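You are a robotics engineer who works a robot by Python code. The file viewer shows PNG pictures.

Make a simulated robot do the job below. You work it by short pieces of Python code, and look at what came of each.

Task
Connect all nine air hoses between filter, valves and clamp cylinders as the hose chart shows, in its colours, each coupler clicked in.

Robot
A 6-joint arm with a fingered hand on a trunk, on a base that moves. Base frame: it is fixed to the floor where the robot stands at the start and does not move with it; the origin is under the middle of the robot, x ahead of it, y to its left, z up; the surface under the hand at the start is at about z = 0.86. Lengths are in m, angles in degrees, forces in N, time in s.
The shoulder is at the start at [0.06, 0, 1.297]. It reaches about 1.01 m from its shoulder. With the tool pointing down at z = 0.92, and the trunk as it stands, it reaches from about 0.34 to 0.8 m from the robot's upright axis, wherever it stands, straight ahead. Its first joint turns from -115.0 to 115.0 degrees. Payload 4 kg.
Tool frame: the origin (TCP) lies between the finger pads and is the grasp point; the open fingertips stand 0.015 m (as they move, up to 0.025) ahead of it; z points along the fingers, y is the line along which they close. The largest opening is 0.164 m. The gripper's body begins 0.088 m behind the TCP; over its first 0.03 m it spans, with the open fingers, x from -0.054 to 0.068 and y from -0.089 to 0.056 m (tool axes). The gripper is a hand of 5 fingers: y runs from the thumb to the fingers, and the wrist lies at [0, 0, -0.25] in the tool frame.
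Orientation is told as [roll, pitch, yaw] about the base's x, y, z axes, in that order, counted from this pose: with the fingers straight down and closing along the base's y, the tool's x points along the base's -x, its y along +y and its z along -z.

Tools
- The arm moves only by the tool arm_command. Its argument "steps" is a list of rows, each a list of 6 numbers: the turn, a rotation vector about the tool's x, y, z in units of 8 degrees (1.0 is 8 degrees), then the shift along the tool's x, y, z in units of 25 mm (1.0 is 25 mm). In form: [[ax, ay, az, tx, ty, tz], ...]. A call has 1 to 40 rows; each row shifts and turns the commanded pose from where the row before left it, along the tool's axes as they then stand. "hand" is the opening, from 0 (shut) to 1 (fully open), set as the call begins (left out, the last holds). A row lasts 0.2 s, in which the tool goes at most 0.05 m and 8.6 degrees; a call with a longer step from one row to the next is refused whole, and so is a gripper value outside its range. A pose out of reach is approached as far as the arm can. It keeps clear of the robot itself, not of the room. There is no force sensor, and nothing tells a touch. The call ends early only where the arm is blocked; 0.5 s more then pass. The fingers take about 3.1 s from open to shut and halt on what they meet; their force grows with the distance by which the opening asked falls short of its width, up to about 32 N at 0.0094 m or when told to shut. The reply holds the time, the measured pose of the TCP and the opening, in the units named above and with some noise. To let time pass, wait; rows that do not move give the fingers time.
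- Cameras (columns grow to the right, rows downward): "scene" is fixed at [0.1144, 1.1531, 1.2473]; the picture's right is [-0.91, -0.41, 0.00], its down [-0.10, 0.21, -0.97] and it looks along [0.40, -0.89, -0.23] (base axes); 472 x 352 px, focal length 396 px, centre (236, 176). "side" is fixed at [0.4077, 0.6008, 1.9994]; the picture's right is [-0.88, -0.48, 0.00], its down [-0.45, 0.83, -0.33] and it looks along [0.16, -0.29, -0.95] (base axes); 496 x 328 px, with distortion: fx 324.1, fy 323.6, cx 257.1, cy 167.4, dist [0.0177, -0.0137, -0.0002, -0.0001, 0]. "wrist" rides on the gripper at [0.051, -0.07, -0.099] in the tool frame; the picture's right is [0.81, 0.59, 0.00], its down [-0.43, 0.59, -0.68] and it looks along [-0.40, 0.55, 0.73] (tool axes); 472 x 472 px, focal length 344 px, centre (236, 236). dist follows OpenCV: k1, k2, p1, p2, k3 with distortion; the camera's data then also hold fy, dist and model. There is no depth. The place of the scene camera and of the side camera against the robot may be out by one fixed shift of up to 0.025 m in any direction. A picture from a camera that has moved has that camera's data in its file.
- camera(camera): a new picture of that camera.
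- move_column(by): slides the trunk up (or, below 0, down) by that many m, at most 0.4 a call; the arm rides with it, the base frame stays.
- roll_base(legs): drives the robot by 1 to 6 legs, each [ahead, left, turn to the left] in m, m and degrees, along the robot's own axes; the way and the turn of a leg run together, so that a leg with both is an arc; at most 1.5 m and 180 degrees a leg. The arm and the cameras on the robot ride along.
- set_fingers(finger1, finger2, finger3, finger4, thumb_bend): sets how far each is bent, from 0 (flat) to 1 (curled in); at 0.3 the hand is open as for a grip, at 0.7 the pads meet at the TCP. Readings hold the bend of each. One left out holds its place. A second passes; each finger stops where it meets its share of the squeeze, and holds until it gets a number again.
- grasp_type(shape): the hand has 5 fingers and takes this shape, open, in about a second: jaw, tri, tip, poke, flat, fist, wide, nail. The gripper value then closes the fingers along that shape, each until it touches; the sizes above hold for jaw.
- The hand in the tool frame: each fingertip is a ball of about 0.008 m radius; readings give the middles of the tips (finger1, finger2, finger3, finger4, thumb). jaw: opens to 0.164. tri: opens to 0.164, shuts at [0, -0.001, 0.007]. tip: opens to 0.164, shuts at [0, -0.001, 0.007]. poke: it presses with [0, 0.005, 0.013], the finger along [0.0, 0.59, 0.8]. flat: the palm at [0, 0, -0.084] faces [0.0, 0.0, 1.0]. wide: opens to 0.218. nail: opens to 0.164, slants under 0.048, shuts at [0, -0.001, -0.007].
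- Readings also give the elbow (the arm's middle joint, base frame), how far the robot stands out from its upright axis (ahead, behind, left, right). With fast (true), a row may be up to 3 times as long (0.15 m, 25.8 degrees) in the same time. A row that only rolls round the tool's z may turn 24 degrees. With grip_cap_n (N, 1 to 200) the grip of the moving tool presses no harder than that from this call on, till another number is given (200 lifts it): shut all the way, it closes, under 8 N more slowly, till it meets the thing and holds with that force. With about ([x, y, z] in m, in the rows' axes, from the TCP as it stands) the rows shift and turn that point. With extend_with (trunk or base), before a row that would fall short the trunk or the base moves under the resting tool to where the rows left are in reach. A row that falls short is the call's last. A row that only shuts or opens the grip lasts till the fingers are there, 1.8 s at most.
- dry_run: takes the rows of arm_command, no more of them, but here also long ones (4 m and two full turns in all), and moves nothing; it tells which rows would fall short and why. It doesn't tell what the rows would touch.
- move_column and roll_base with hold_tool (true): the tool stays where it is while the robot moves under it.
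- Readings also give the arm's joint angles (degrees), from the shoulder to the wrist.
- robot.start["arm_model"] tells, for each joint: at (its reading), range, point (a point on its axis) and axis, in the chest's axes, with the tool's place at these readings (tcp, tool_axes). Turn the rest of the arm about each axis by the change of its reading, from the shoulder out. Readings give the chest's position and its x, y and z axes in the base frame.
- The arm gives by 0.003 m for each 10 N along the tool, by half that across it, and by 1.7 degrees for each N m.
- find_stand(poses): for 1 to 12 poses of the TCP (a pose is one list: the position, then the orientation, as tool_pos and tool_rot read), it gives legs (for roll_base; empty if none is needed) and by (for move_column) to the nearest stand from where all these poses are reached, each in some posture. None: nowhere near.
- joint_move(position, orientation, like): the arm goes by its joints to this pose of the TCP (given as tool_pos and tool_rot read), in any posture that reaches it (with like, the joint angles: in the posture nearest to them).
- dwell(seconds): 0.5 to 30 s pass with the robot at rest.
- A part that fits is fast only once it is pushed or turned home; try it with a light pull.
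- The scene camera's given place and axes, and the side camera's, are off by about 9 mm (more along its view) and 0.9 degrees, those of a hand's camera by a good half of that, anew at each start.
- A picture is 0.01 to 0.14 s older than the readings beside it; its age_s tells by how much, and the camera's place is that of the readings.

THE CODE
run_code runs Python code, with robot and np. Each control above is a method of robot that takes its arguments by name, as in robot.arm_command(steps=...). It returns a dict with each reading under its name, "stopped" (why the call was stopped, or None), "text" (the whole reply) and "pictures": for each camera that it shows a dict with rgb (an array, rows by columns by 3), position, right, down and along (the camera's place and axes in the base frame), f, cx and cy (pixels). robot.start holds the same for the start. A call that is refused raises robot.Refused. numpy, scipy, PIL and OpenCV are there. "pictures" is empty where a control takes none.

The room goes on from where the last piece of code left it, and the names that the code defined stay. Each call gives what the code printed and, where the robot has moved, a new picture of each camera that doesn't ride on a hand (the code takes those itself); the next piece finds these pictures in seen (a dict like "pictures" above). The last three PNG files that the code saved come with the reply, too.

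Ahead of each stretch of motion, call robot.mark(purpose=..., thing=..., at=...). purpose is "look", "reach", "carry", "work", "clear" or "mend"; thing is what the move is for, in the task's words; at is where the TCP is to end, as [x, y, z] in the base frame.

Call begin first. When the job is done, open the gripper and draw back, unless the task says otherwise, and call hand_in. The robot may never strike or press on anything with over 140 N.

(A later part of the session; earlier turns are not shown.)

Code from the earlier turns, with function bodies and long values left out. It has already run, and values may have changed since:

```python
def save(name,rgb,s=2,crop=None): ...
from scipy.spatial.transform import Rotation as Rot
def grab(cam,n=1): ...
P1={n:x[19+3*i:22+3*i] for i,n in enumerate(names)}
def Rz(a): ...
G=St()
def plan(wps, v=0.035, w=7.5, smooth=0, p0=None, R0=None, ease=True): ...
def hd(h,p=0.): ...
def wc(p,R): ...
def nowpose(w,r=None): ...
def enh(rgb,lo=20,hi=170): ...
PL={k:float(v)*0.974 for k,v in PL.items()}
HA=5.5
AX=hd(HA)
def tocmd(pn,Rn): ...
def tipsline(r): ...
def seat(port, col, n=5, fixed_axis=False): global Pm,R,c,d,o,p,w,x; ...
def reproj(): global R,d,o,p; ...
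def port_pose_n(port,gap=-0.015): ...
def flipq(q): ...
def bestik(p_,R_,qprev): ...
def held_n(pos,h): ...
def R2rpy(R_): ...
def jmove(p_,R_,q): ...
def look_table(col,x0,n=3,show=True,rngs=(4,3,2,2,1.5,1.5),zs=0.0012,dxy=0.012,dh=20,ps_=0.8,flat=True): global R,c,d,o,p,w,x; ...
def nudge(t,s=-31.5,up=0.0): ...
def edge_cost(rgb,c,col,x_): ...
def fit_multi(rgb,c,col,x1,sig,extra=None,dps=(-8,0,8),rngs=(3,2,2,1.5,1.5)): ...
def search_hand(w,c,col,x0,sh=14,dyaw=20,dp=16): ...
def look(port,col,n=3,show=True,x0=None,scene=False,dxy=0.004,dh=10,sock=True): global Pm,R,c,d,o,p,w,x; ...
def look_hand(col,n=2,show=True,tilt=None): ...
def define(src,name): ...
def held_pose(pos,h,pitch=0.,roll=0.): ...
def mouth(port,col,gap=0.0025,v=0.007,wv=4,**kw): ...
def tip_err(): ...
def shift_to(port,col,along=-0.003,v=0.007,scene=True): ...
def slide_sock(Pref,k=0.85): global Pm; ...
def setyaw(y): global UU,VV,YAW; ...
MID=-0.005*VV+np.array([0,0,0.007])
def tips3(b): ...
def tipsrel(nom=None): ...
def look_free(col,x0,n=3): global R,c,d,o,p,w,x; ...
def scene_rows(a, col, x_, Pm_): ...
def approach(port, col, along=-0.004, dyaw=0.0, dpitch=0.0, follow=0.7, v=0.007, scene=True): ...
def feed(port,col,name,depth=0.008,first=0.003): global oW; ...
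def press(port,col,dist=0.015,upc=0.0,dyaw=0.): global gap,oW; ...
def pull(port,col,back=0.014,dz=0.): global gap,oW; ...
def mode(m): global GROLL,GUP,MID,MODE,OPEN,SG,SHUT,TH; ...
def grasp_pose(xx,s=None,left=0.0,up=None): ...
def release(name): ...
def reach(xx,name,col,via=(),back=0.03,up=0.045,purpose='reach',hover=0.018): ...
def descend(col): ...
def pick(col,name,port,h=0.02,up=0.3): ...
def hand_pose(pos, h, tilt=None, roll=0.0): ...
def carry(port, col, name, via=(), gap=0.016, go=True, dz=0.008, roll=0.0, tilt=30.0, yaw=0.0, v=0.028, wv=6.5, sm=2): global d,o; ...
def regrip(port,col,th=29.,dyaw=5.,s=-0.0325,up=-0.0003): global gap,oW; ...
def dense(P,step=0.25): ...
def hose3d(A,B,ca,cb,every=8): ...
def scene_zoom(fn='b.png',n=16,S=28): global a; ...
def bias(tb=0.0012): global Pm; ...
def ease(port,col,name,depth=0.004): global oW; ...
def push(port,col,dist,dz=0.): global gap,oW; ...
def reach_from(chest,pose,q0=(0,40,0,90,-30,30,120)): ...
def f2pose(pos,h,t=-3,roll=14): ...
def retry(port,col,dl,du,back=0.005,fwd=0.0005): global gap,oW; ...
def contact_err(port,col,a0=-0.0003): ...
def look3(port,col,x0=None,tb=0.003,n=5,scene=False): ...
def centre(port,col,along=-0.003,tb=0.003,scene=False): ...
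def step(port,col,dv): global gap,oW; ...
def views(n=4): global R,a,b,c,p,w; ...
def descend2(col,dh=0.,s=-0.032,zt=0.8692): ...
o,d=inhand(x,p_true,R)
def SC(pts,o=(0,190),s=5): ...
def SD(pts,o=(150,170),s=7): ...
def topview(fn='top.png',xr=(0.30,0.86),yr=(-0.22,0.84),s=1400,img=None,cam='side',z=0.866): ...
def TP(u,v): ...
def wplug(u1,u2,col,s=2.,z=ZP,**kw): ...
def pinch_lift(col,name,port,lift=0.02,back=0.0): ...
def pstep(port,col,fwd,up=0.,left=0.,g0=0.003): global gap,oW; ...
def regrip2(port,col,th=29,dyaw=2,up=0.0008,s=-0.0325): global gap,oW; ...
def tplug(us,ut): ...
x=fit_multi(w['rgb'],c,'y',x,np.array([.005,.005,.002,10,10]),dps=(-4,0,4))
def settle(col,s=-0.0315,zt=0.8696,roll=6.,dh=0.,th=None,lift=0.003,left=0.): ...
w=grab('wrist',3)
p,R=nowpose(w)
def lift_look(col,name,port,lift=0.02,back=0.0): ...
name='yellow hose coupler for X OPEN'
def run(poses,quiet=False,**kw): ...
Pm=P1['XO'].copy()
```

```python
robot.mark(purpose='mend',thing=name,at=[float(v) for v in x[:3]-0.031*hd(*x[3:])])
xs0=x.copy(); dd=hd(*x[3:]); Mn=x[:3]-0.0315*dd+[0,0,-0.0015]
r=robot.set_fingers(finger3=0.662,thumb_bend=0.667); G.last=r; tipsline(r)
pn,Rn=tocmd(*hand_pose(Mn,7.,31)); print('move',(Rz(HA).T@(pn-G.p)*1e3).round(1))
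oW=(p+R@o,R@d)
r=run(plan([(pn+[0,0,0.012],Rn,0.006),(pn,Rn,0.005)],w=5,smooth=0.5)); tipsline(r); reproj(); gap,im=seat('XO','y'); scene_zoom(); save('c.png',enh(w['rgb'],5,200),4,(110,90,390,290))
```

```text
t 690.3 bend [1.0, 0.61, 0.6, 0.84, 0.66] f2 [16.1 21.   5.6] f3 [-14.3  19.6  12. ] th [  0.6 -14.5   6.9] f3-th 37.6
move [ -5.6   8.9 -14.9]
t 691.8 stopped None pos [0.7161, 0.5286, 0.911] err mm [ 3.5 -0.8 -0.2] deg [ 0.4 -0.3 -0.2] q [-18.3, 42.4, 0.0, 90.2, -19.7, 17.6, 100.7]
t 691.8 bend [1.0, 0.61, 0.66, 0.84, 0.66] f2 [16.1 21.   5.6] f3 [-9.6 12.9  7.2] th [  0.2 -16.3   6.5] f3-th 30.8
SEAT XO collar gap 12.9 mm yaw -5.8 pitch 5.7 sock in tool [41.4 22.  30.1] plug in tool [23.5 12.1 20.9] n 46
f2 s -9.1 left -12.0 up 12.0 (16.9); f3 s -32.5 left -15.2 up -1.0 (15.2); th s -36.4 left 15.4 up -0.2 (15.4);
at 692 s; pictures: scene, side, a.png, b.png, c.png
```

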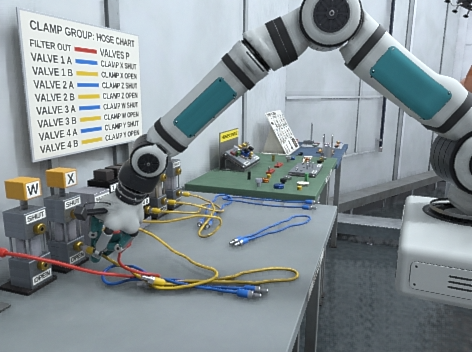

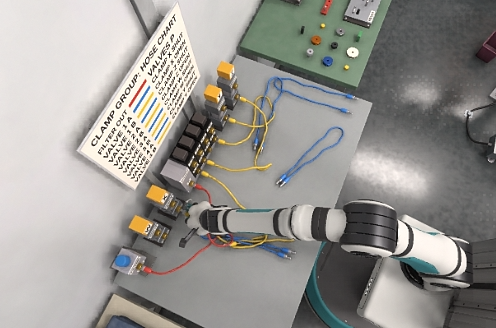

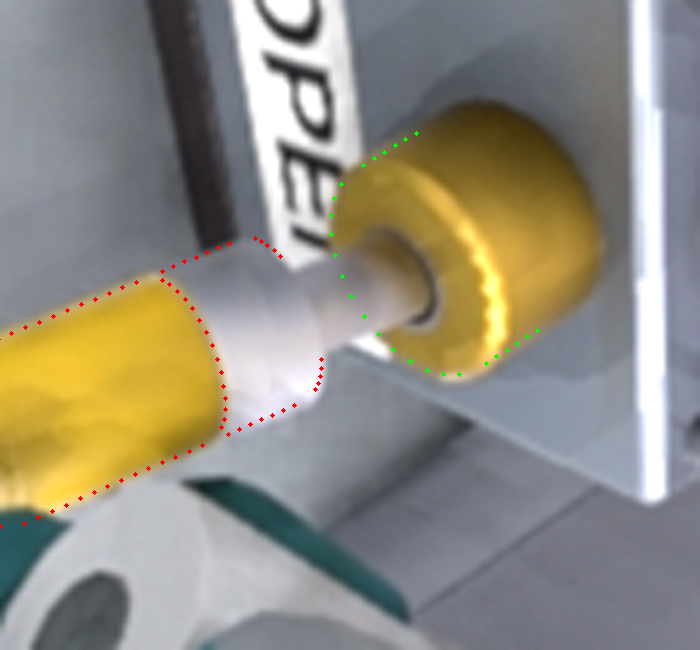

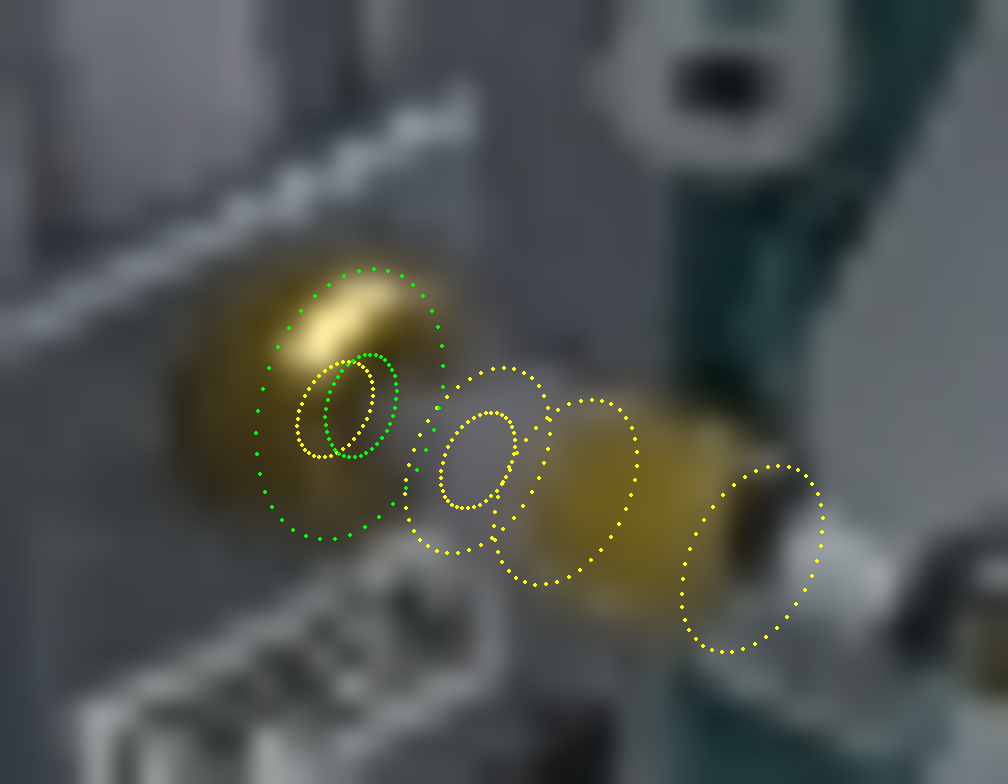

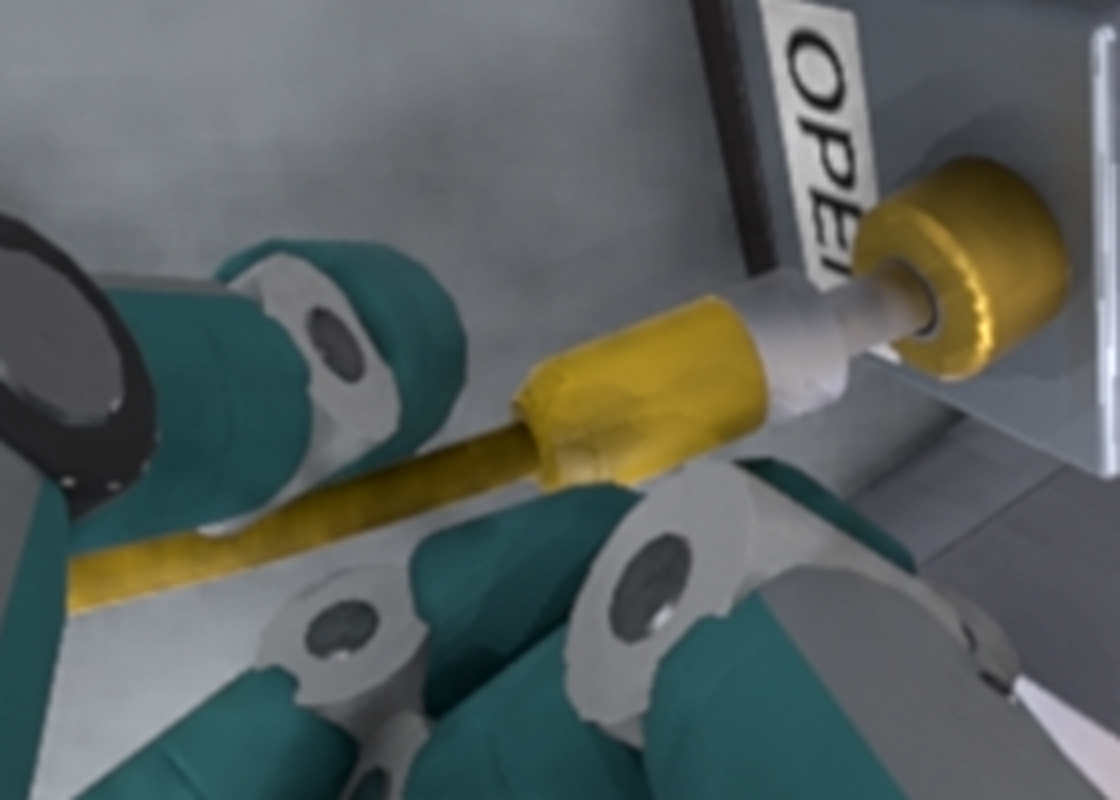

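```python
oW=(p+R@o,R@d)
r=run(plan([(G.p+AX*0.001+[0,0,-0.0008],G.R,0.003)]))
r=robot.set_fingers(finger3=0.714,thumb_bend=0.703); G.last=r; tipsline(r)
reproj(); gap,im=seat('XO','y'); save('b.png',enh(w['rgb'],5,200),4,(110,90,390,290))
```

```text
t 692.3 stopped None pos [0.7163, 0.5296, 0.9093] err mm [ 2.7  0.1 -1.1] deg [ 0.2 -0.2 -0.3] q [-18.3, 42.7, 0.0, 89.9, -19.7, 17.7, 100.8]
t 693.4 bend [1.0, 0.61, 0.7, 0.84, 0.7] f2 [16.1 21.   5.6] f3 [-5.6  6.7  6.2] th [ -0.1 -10.6   7.9] f3-th 18.2
SEAT XO collar gap 13.5 mm yaw -5.8 pitch 6.1 sock in tool [40.9 22.7 28.4] plug in tool [22.7 13.  18.6] n 50
f2 s -7.6 left -10.7 up 10.2 (14.8); f3 s -30.8 left -6.7 up -1.0 (6.7); th s -32.4 left 11.4 up -2.6 (11.7);
at 693 s; pictures: scene, side, a.png, b.png
```

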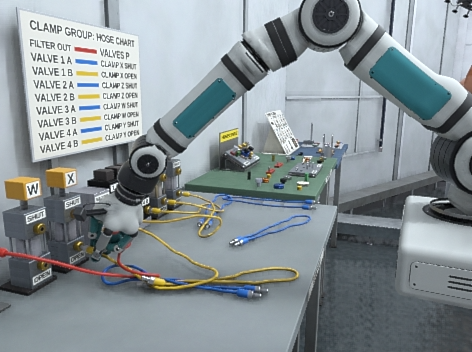

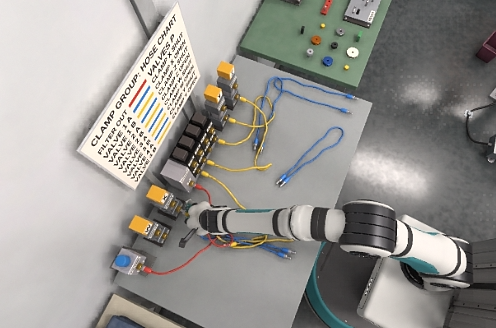

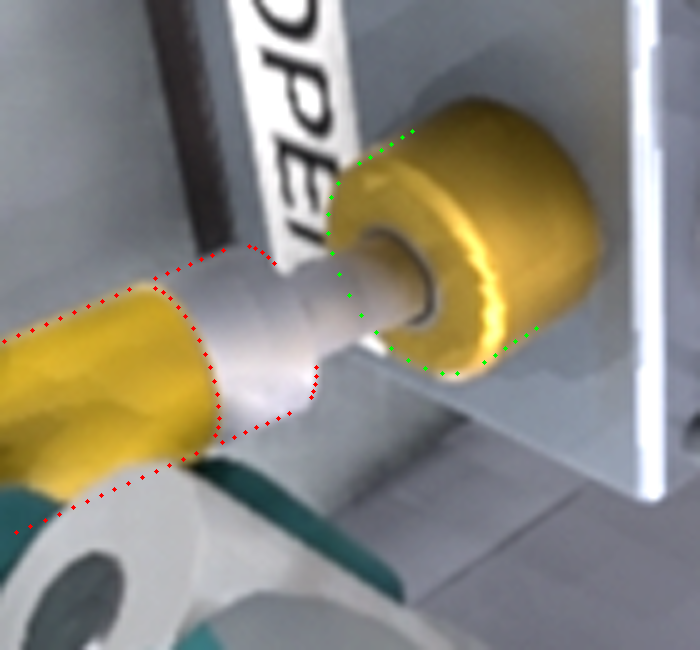

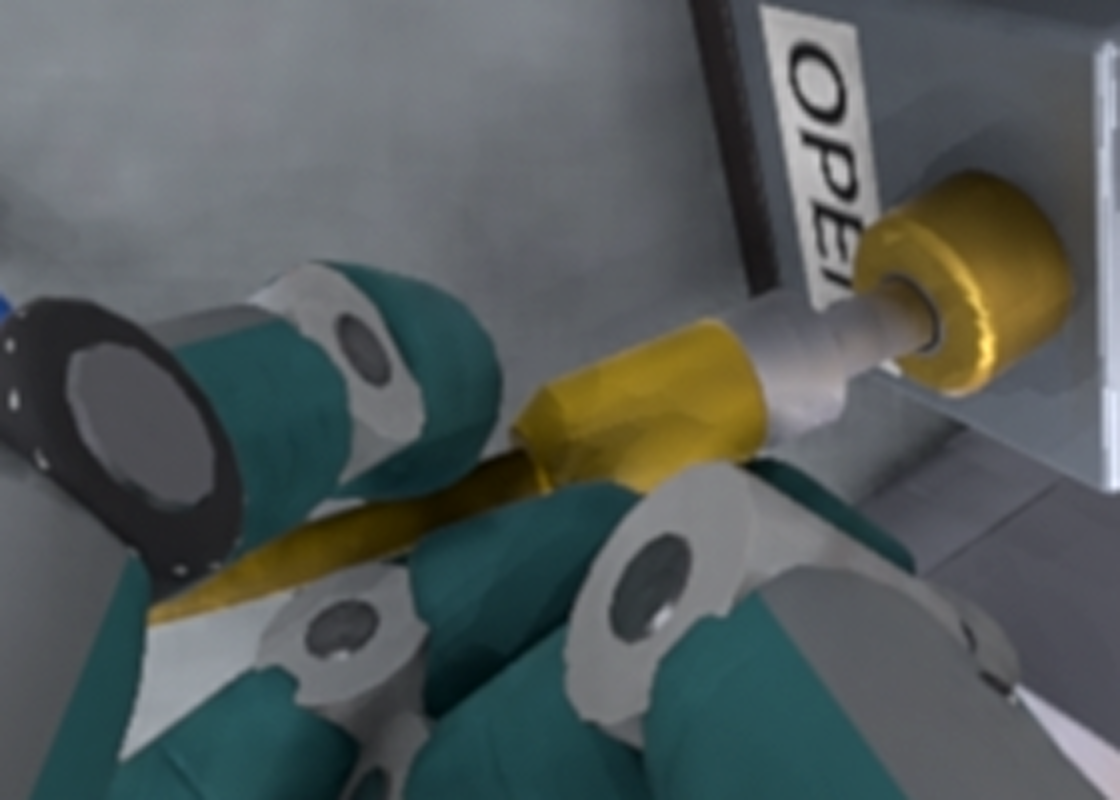

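```python
robot.mark(purpose='work',thing=name,at=[float(v) for v in G.p+AX*0.016])
lfA=np.cross([0,0,1.],AX); M=G.p+G.R@MID
Rn=Rz(2.)@Rot.from_rotvec(lfA*np.radians(2.5)).as_matrix()@G.R
M1=M+AX*0.003-lfA*0.0040+[0,0,0.0040]; M2=M+AX*0.009-lfA*0.0050+[0,0,0.0048]
r=run(plan([(M1-Rn@MID,Rn),(M2-Rn@MID,Rn)],v=0.003,smooth=0.3)); tipsline(r)
oW=(Pm-AX*(PL['s_col']+0.007),AX); reproj(); gap,im=seat('XO','y'); save('b.png',enh(w['rgb'],5,200),4,(110,90,390,290))
```

```text
t 694.8 stopped None pos [0.7241, 0.5257, 0.9146] err mm [ 0.8  0.3 -0.7] deg [-0.3 -0.1 -0.2] q [-17.2, 43.9, 0.0, 85.9, -11.2, 22.5, 89.7]
t 694.8 bend [1.0, 0.61, 0.7, 0.84, 0.7] f2 [16.1 21.   5.6] f3 [-5.6  6.7  6.2] th [ -0.1 -10.6   7.9] f3-th 18.2
SEAT XO collar gap 7.5 mm yaw -0.0 pitch 1.1 sock in tool [35.1 16.6 26.8] plug in tool [22.2 10.3 18.5] n 55
f2 s -7.4 left -12.5 up 10.3 (16.2); f3 s -29.7 left -6.9 up -1.7 (7.1); th s -30.1 left 11.3 up -3.3 (11.7);
at 695 s; pictures: scene, side, a.png, b.png
```

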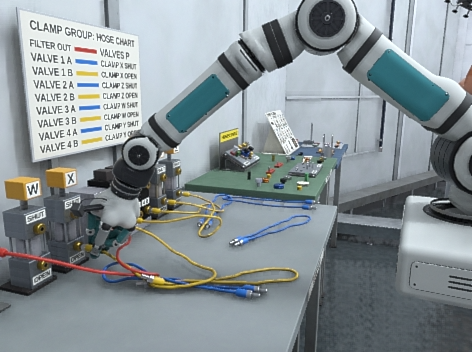

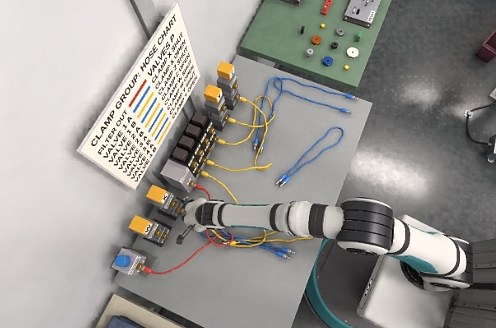

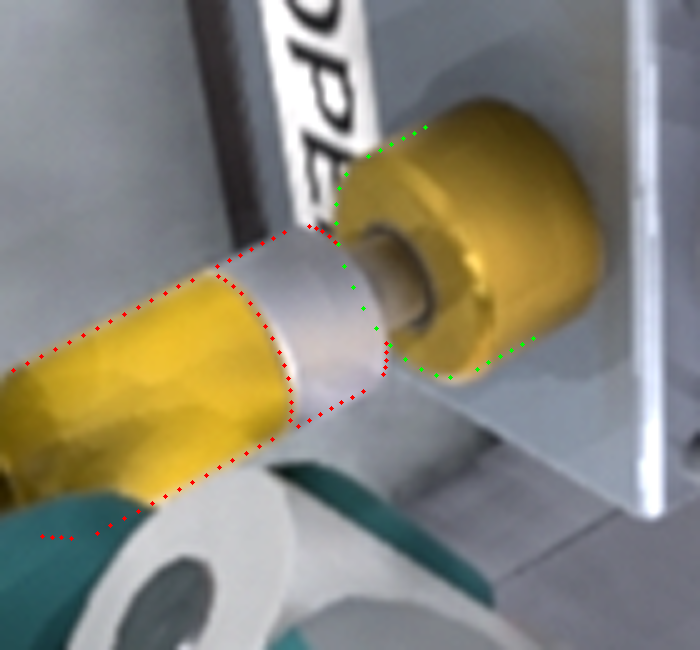

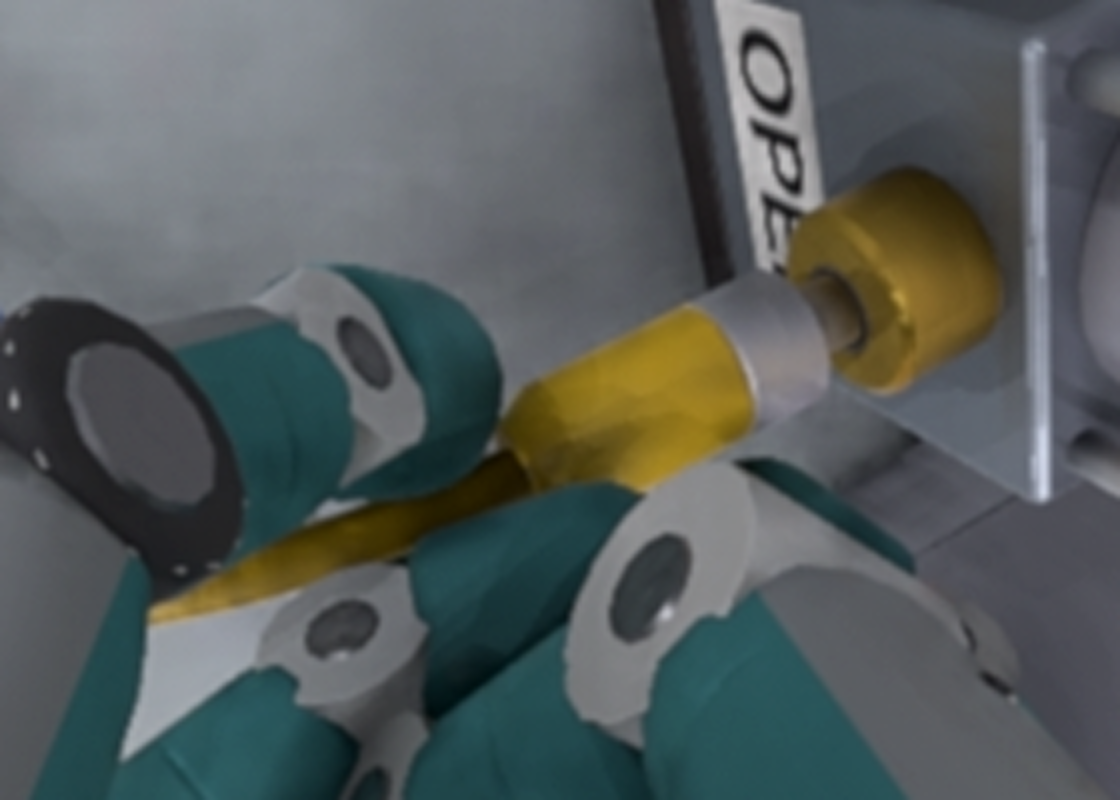

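```python
pstep('XO','y',0.0105,up=0.0012,g0=0.004)
```

```text
t 696.3 stopped None pos [0.7314, 0.5269, 0.9129] err mm [-2.4  0.5 -3.6] deg [-0.2  0.5 -0.1] q [-17.1, 45.2, 0.0, 83.7, -10.4, 23.9, 88.9]
t 696.3 bend [1.0, 0.61, 0.69, 0.84, 0.71] f2 [15.8 22.2  6.3] f3 [-5.4  6.7  6.7] th [ 0.4 -6.8  5. ] f3-th 14.8
SEAT XO collar gap 4.4 mm yaw 4.2 pitch -0.5 sock in tool [30.6 15.4 22.2] plug in tool [19.1 11.9 16. ] n 39
f2 s -4.7 left -10.7 up 8.5 (13.7); f3 s -26.4 left -2.2 up -3.6 (4.3); th s -25.8 left 12.4 up -1.5 (12.5); 
lag 2.3
at 696 s; pictures: scene, side, a.png, b.png
```

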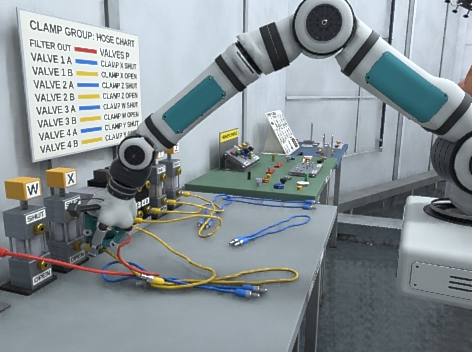

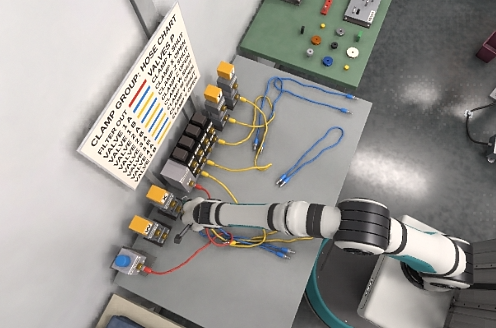

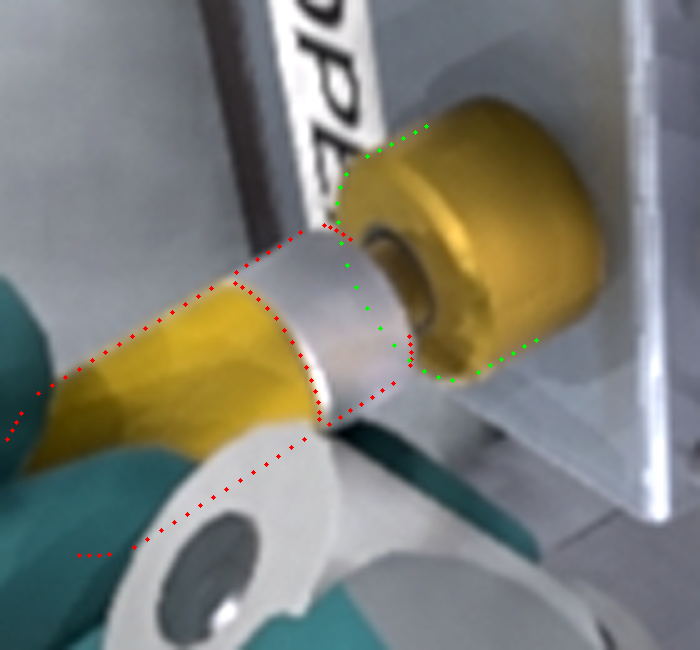

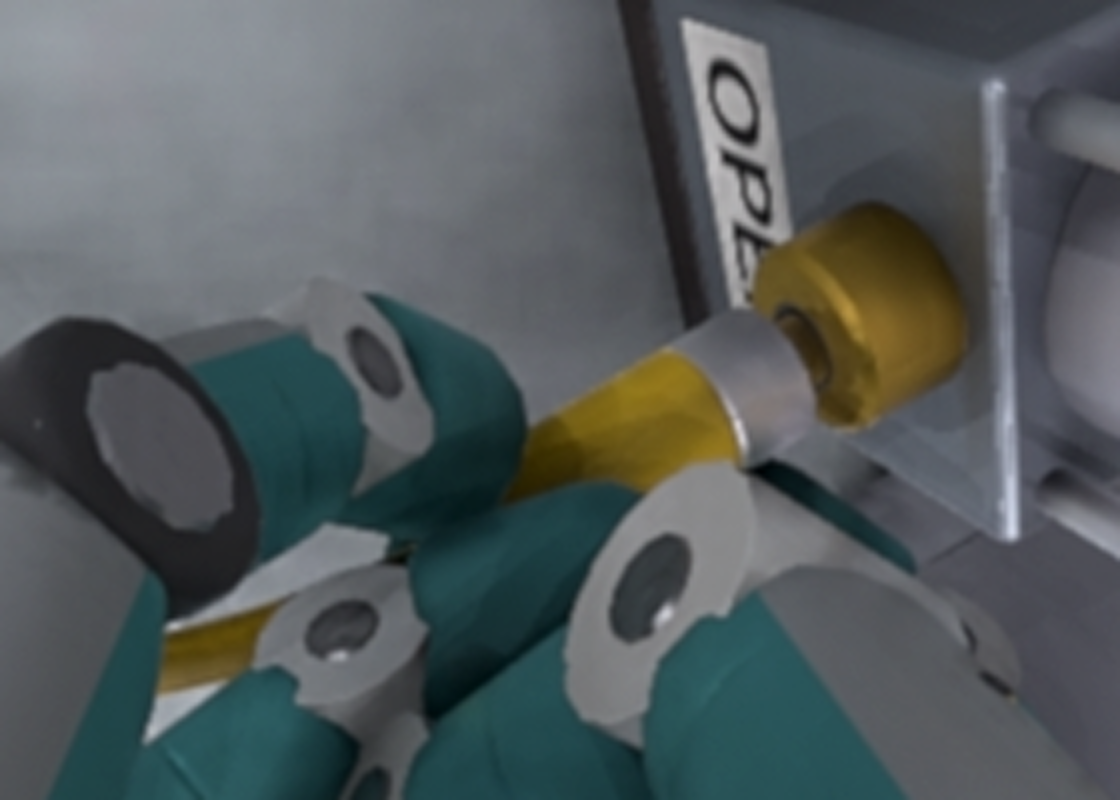

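```python
oW=(Pm-AX*(PL['s_col']+0.0055),AX)
r=run(plan([(G.p-AX*0.0065+[0,0,-0.0015],G.R)],v=0.004)); r=robot.set_fingers(finger3=0.668,thumb_bend=0.668); G.last=r; tipsline(r)
reproj(); gap,im=seat('XO','y'); regrip2('XO','y')
```

```text
t 697.2 stopped None pos [0.7295, 0.5252, 0.9115] err mm [ 2.2 -0.6 -3.5] deg [-0.3  0.2 -0.2] q [-17.2, 44.7, 0.0, 84.8, -10.9, 22.9, 89.4]
t 698.3 bend [1.0, 0.61, 0.66, 0.84, 0.66] f2 [15.9 21.   7.7] f3 [-9.1 14.2  7.1] th [  0.2 -16.7   6.5] f3-th 32.3
SEAT XO collar gap 6.0 mm yaw 0.2 pitch 0.3 sock in tool [29.9 14.4 24.7] plug in tool [18.5  8.8 16.5] n 54
f2 s -2.4 left -12.5 up 8.4 (15.1); f3 s -25.3 left -15.1 up -3.4 (15.4); th s -28.0 left 17.1 up -3.2 (17.4); 
move [-7.3 -1.4  3.6]
t 700.6 stopped None pos [0.7233, 0.524, 0.9174] err mm [ 3.1  0.3 -1.1] deg [ 0.3 -0.   0.1] q [-17.2, 43.1, 0.0, 86.8, -11.6, 21.9, 91.3]
SEAT XO collar gap 6.4 mm yaw -0.6 pitch -0.6 sock in tool [35.5 14.9 31.9] plug in tool [23.9  9.3 23.3] n 64
f2 s -10.4 left -14.1 up 11.6 (18.3); f3 s -33.3 left -14.9 up -0.9 (14.9); th s -35.6 left 15.7 up -0.3 (15.7);
at 701 s; pictures: scene, side, a.png, b.png
```

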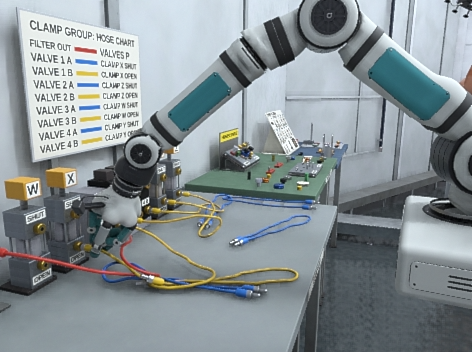

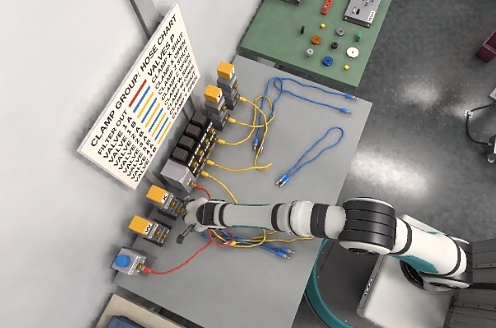

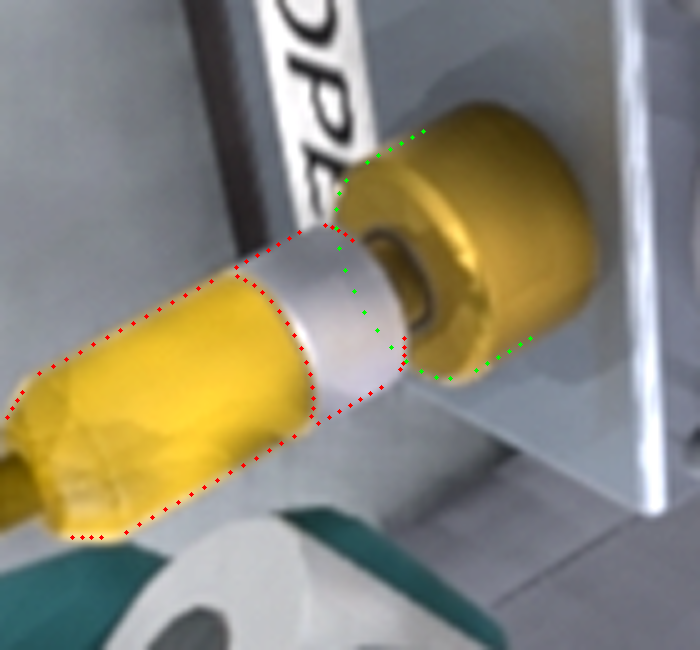

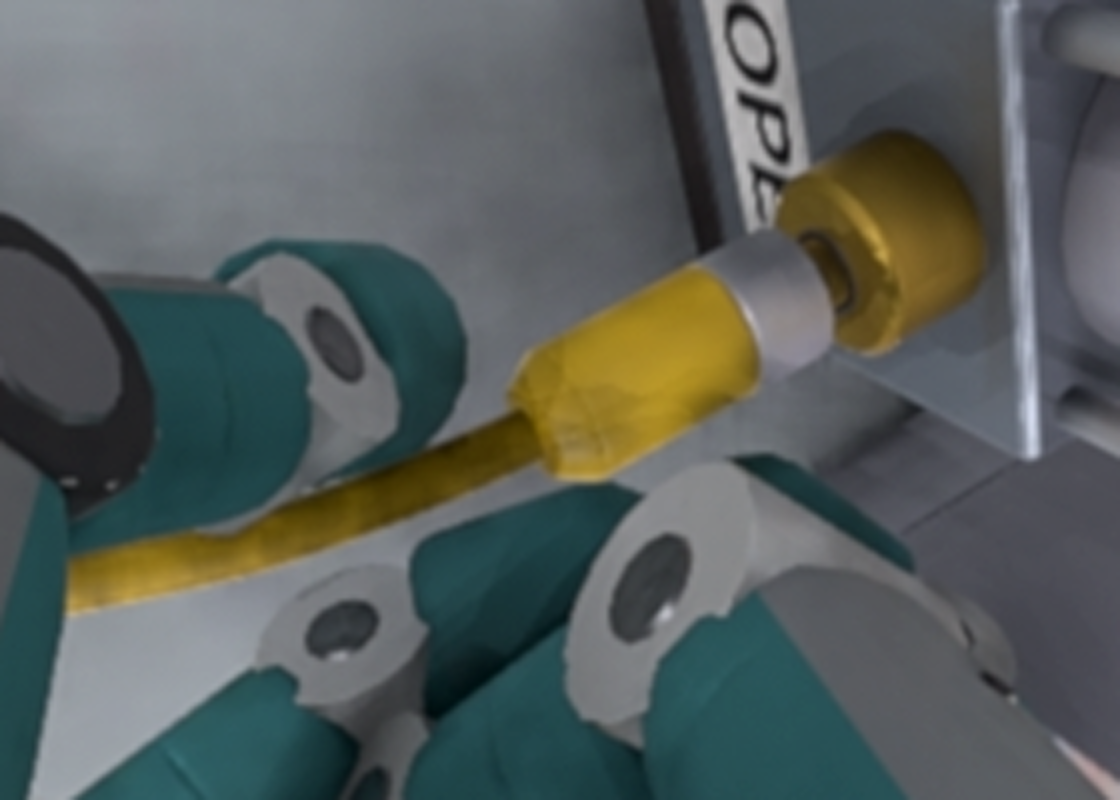

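```python
r=robot.set_fingers(finger3=0.71,thumb_bend=0.70); G.last=r; tipsline(r)
pstep('XO','y',0.0105,up=0.0012,g0=0.005)
```

```text
t 702.5 bend [1.0, 0.61, 0.7, 0.84, 0.7] f2 [15.9 21.   7.7] f3 [-4.5  7.2  6. ] th [  0.3 -11.7   8. ] f3-th 19.6
t 703.8 stopped None pos [0.7281, 0.5245, 0.9195] err mm [-2.5 -0.2 -0.2] deg [0.1 0.6 0.1] q [-17.0, 44.3, 0.0, 84.5, -10.5, 23.5, 90.0]
t 703.8 bend [1.0, 0.61, 0.7, 0.84, 0.7] f2 [15.9 21.   7.7] f3 [-8.7  5.8  5.8] th [  0.3 -10.9   7.1] f3-th 19.0
SEAT XO collar gap 5.4 mm yaw 1.8 pitch 0.1 sock in tool [30.1 13.  28.4] plug in tool [18.5  8.5 20.8] n 49
f2 s -4.8 left -12.7 up 12.2 (17.7); f3 s -30.6 left -6.2 up 0.7 (6.2); th s -27.2 left 12.5 up 1.1 (12.6); 
lag 2.5
at 704 s; pictures: scene, side, a.png, b.png
```

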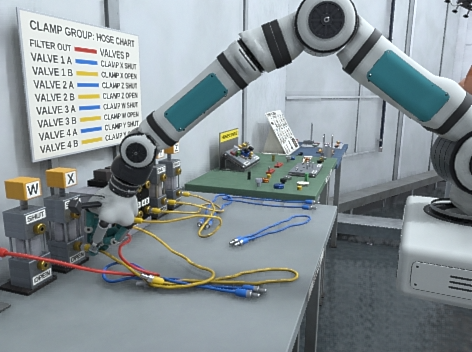

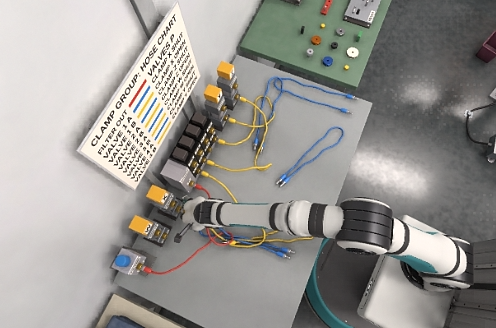

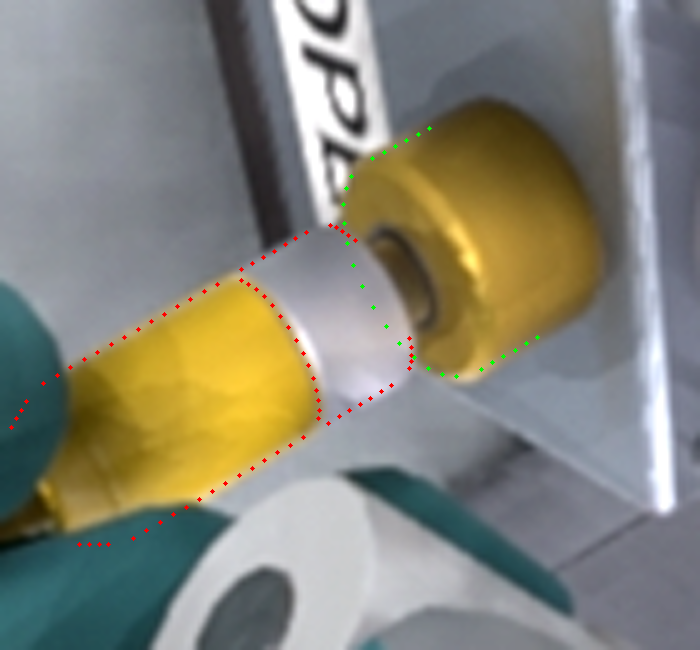

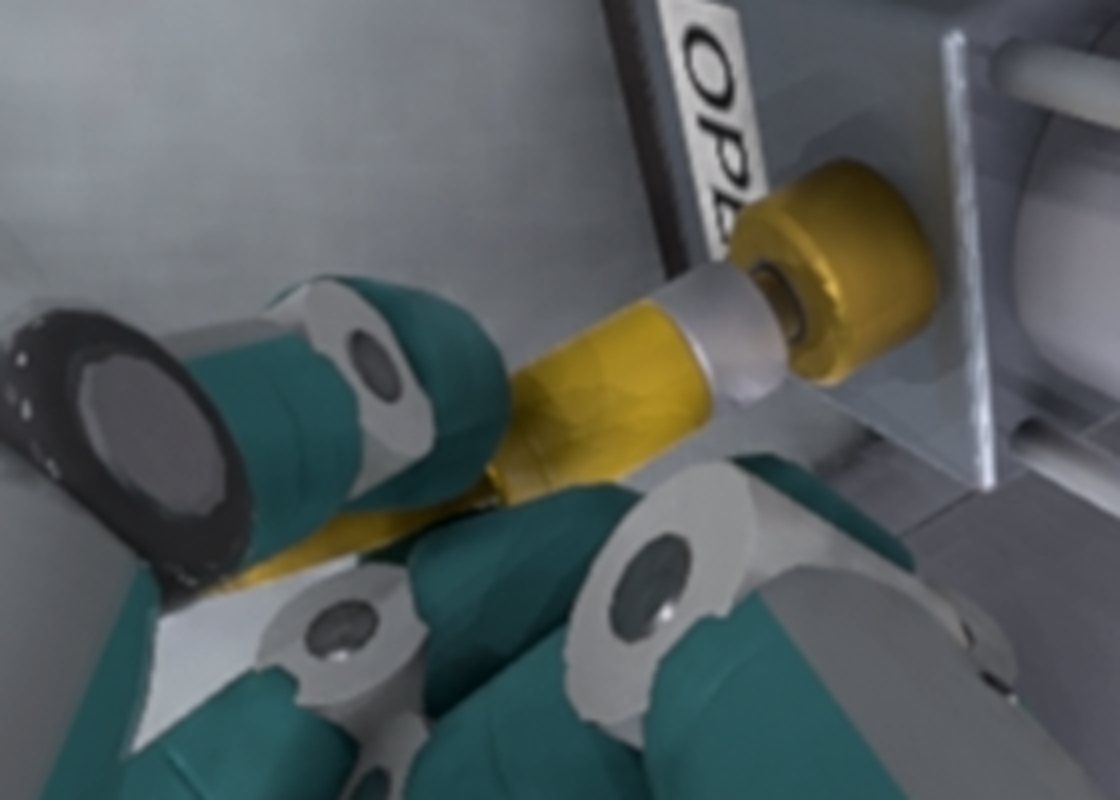

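```python
pstep('XO','y',0.009,up=0.0008,left=0.0005,g0=0.002)
```

```text
t 705.4 stopped None pos [0.7357, 0.5259, 0.9187] err mm [-3.8 -0.1 -1.8] deg [-0.   0.6  0.1] q [-16.9, 45.4, 0.0, 82.4, -9.9, 24.6, 89.3]
t 705.4 bend [1.0, 0.61, 0.68, 0.84, 0.7] f2 [15.9 21.   7.7] f3 [-8.   8.1  8.1] th [ -0.9 -12.6   6.8] f3-th 21.9
SEAT XO collar gap 1.1 mm yaw 2.4 pitch 1.0 sock in tool [23.1 10.7 25.2] plug in tool [14.9  8.2 19.7] n 41
f2 s -1.1 left -11.9 up 12.9 (17.5); f3 s -24.7 left -7.0 up 0.3 (7.0); th s -24.9 left 14.9 up 1.6 (15.0); 
lag 3.8
at 706 s; pictures: scene, side, a.png, b.png
```

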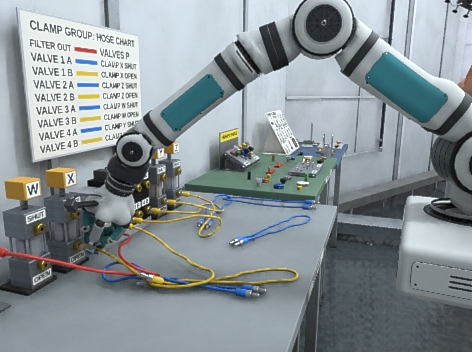

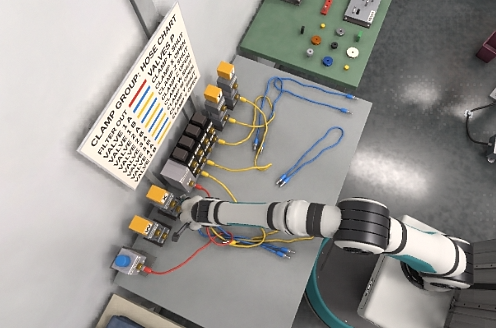

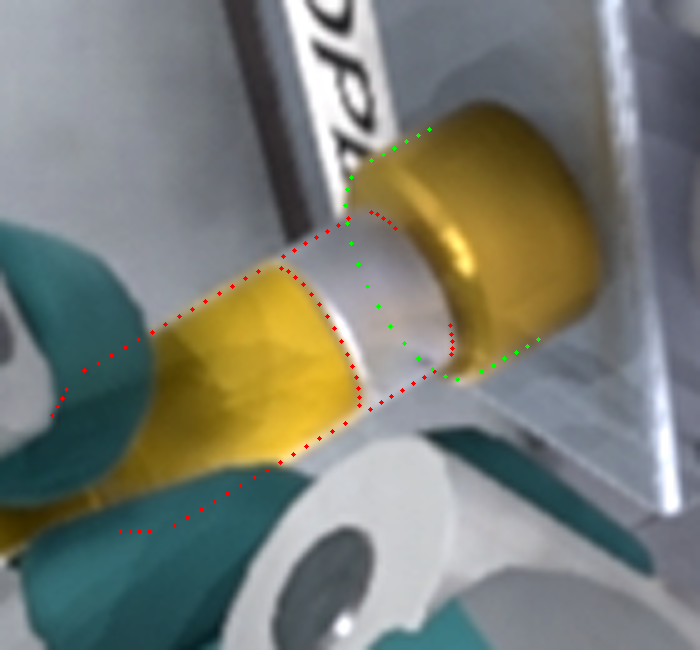

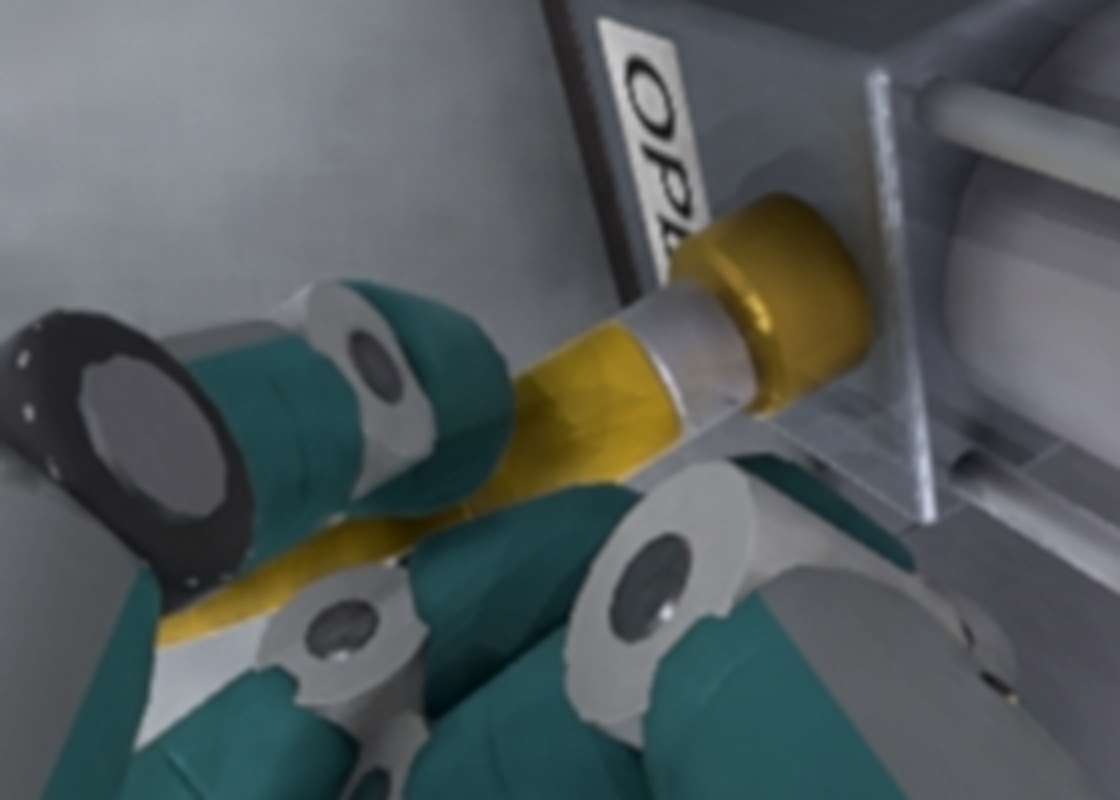

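```python
im=pull('XO','y',back=0.014); a=grab('scene',4); save('b.png',a['rgb'],5,(0,170,300,352)); topview()
```

```text
t 707.6 stopped None pos [0.7273, 0.5251, 0.9201] err mm [ 1.7  0.4 -0.4] deg [ 0.2  0.  -0.1] q [-17.2, 43.6, 0.0, 85.5, -11.2, 22.8, 90.9]
t 707.6 bend [1.0, 0.61, 0.72, 0.84, 0.7] f2 [15.9 21.   7.7] f3 [4.2 7.2 3.8] th [-0.7 -6.9  5.2] f3-th 15.0
SEAT XO collar gap 0.6 mm yaw -0.1 pitch 3.3 sock in tool [29.7 12.8 31.1] plug in tool [21.6  9.6 27. ] n 58
f2 s -9.5 left -13.0 up 16.6 (21.1); f3 s -25.4 left -4.1 up 13.5 (14.1); th s -33.4 left 7.4 up 8.4 (11.2);
at 708 s; pictures: scene, side, a.png, b.png, top.png
```

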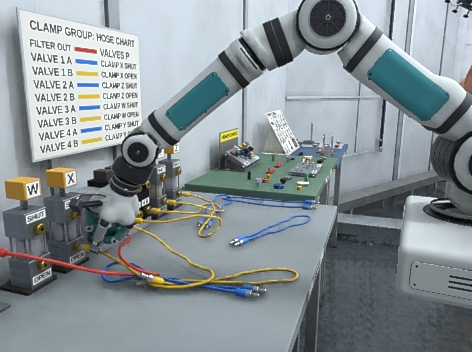

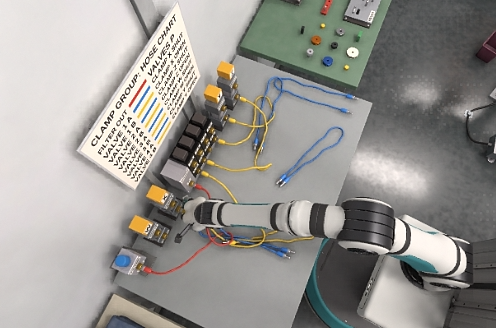

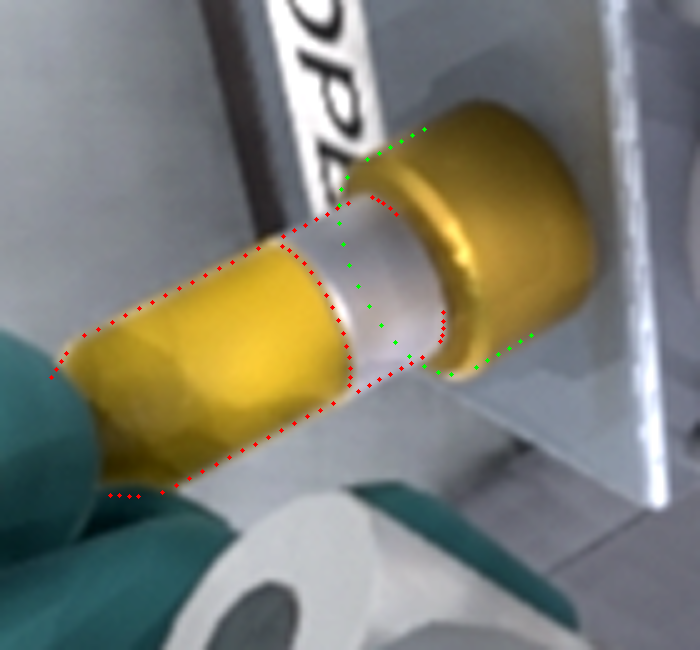

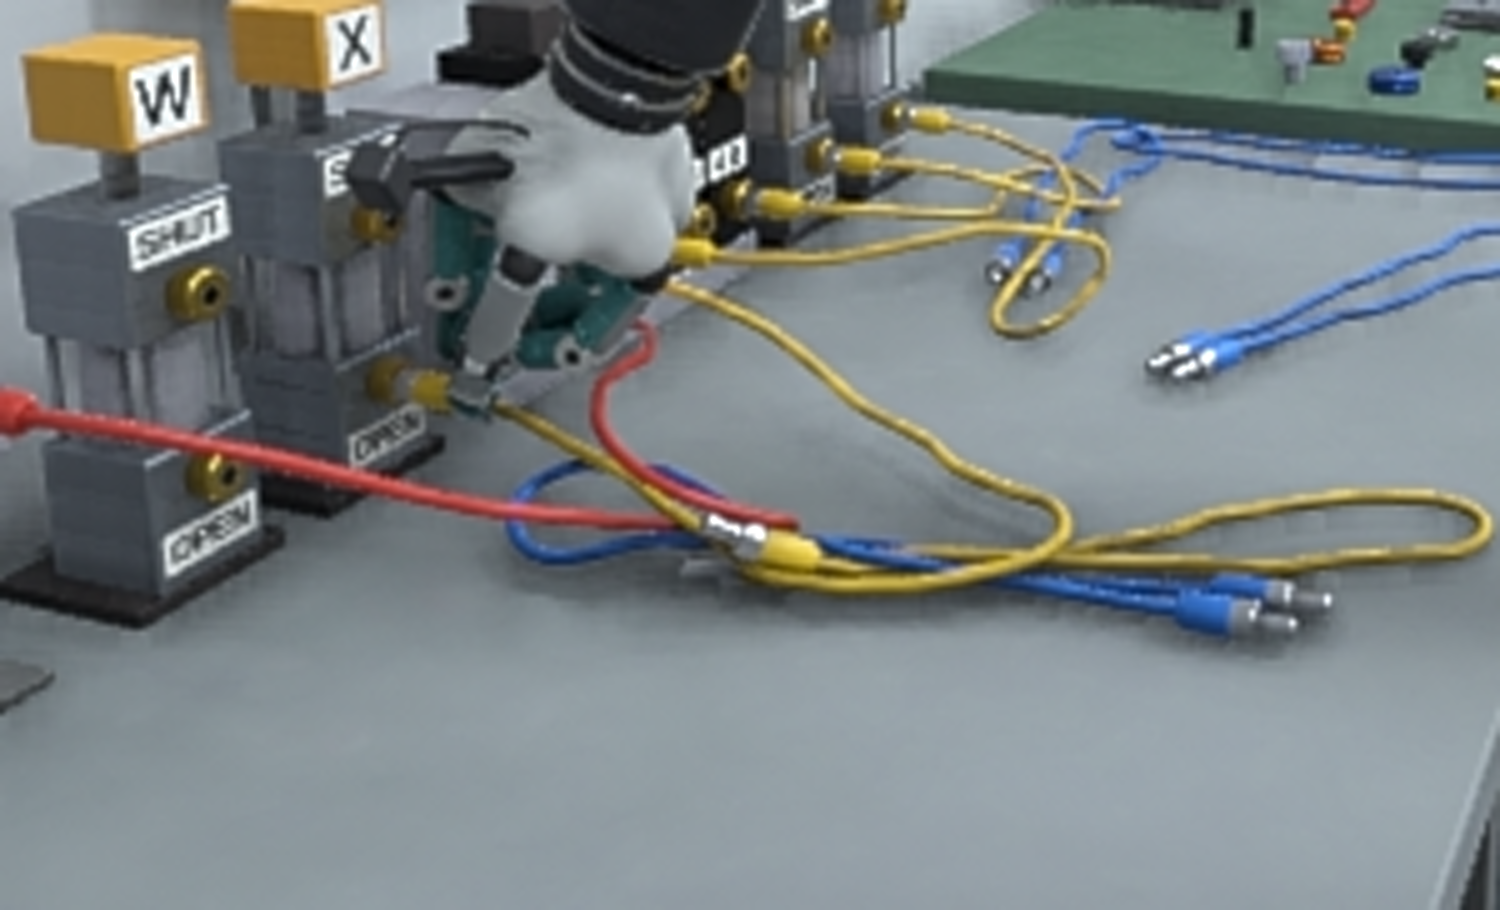

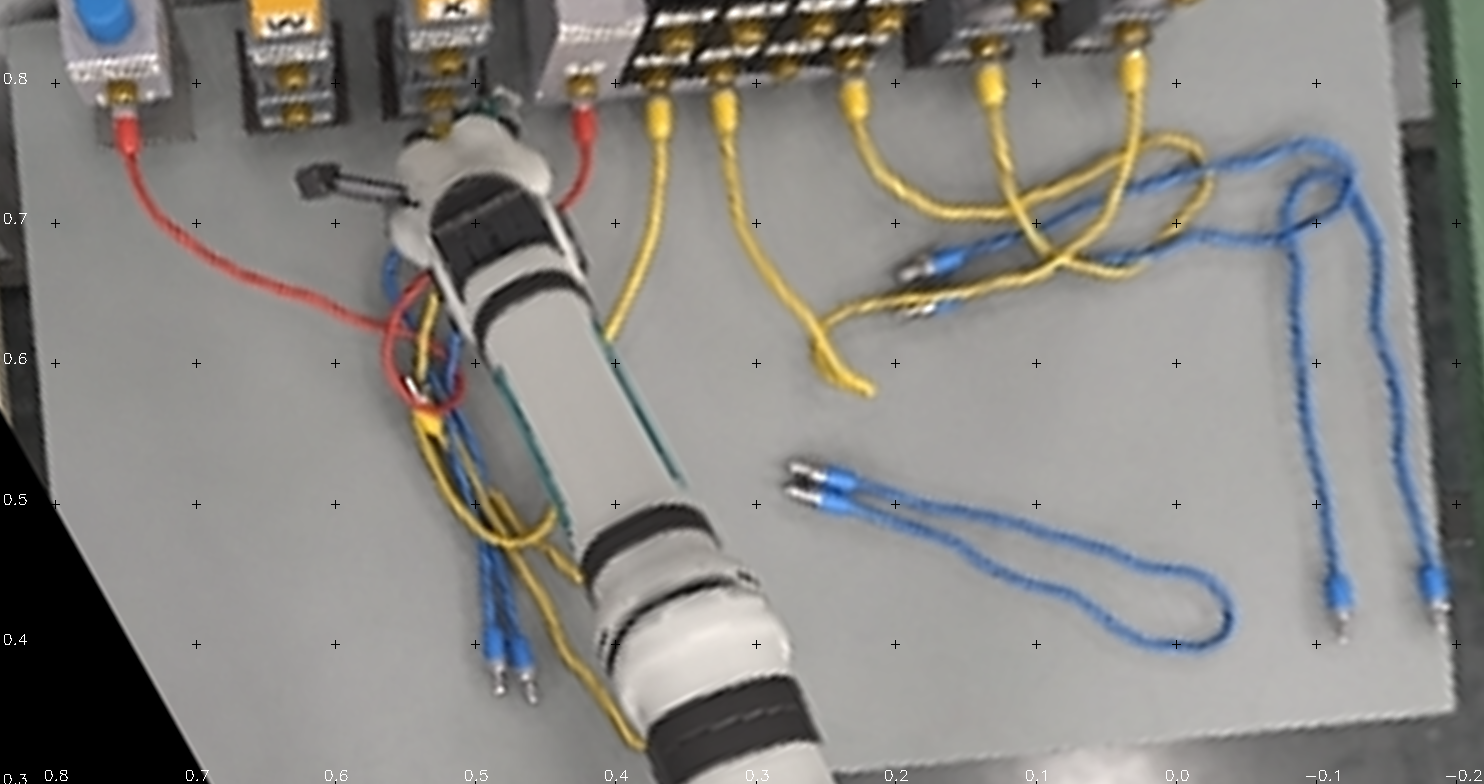

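```python
DONE=globals().get('DONE',[]); 
release(name)
pv,Rv=hand_pose([0.575,0.475,0.995],10,24,0)
ps=plan([(G.p-AX*0.008+[0,0,0.03],G.R,0.012),(G.p-AX*0.04+[0,0,0.07],G.R,0.025),(pv,Rv)],v=0.035,smooth=1.5)
r=run(ps); w=grab('wrist',4); p,R=nowpose(w); c=wc(p,R); save('a.png',enh(w['rgb'],5,200),3.2,(0,0,472,330))
a=grab('scene',12); save('b.png',a['rgb'],8,(80,230,280,320)); b=grab('side',12); save('c.png',b['rgb'],9,(175,195,325,290)); V1=(w,c,a,b)
```

```text
t 709.5 bend [1.0, 0.61, 0.66, 0.84, 0.66] f2 [15.9 21.   7.7] f3 [-8.7 13.   6.6] th [ -0.1 -16.4   6.8] f3-th 30.6
t 712.1 stopped None pos [0.5779, 0.4733, 1.0021] err mm [ 2.9 -1.5 -0.6] deg [-0.1 -0.2 -0.2] q [-16.1, 16.5, 0.0, 114.2, -6.4, 25.3, 83.6]
at 712 s; pictures: scene, side, a.png, b.png, c.png
```

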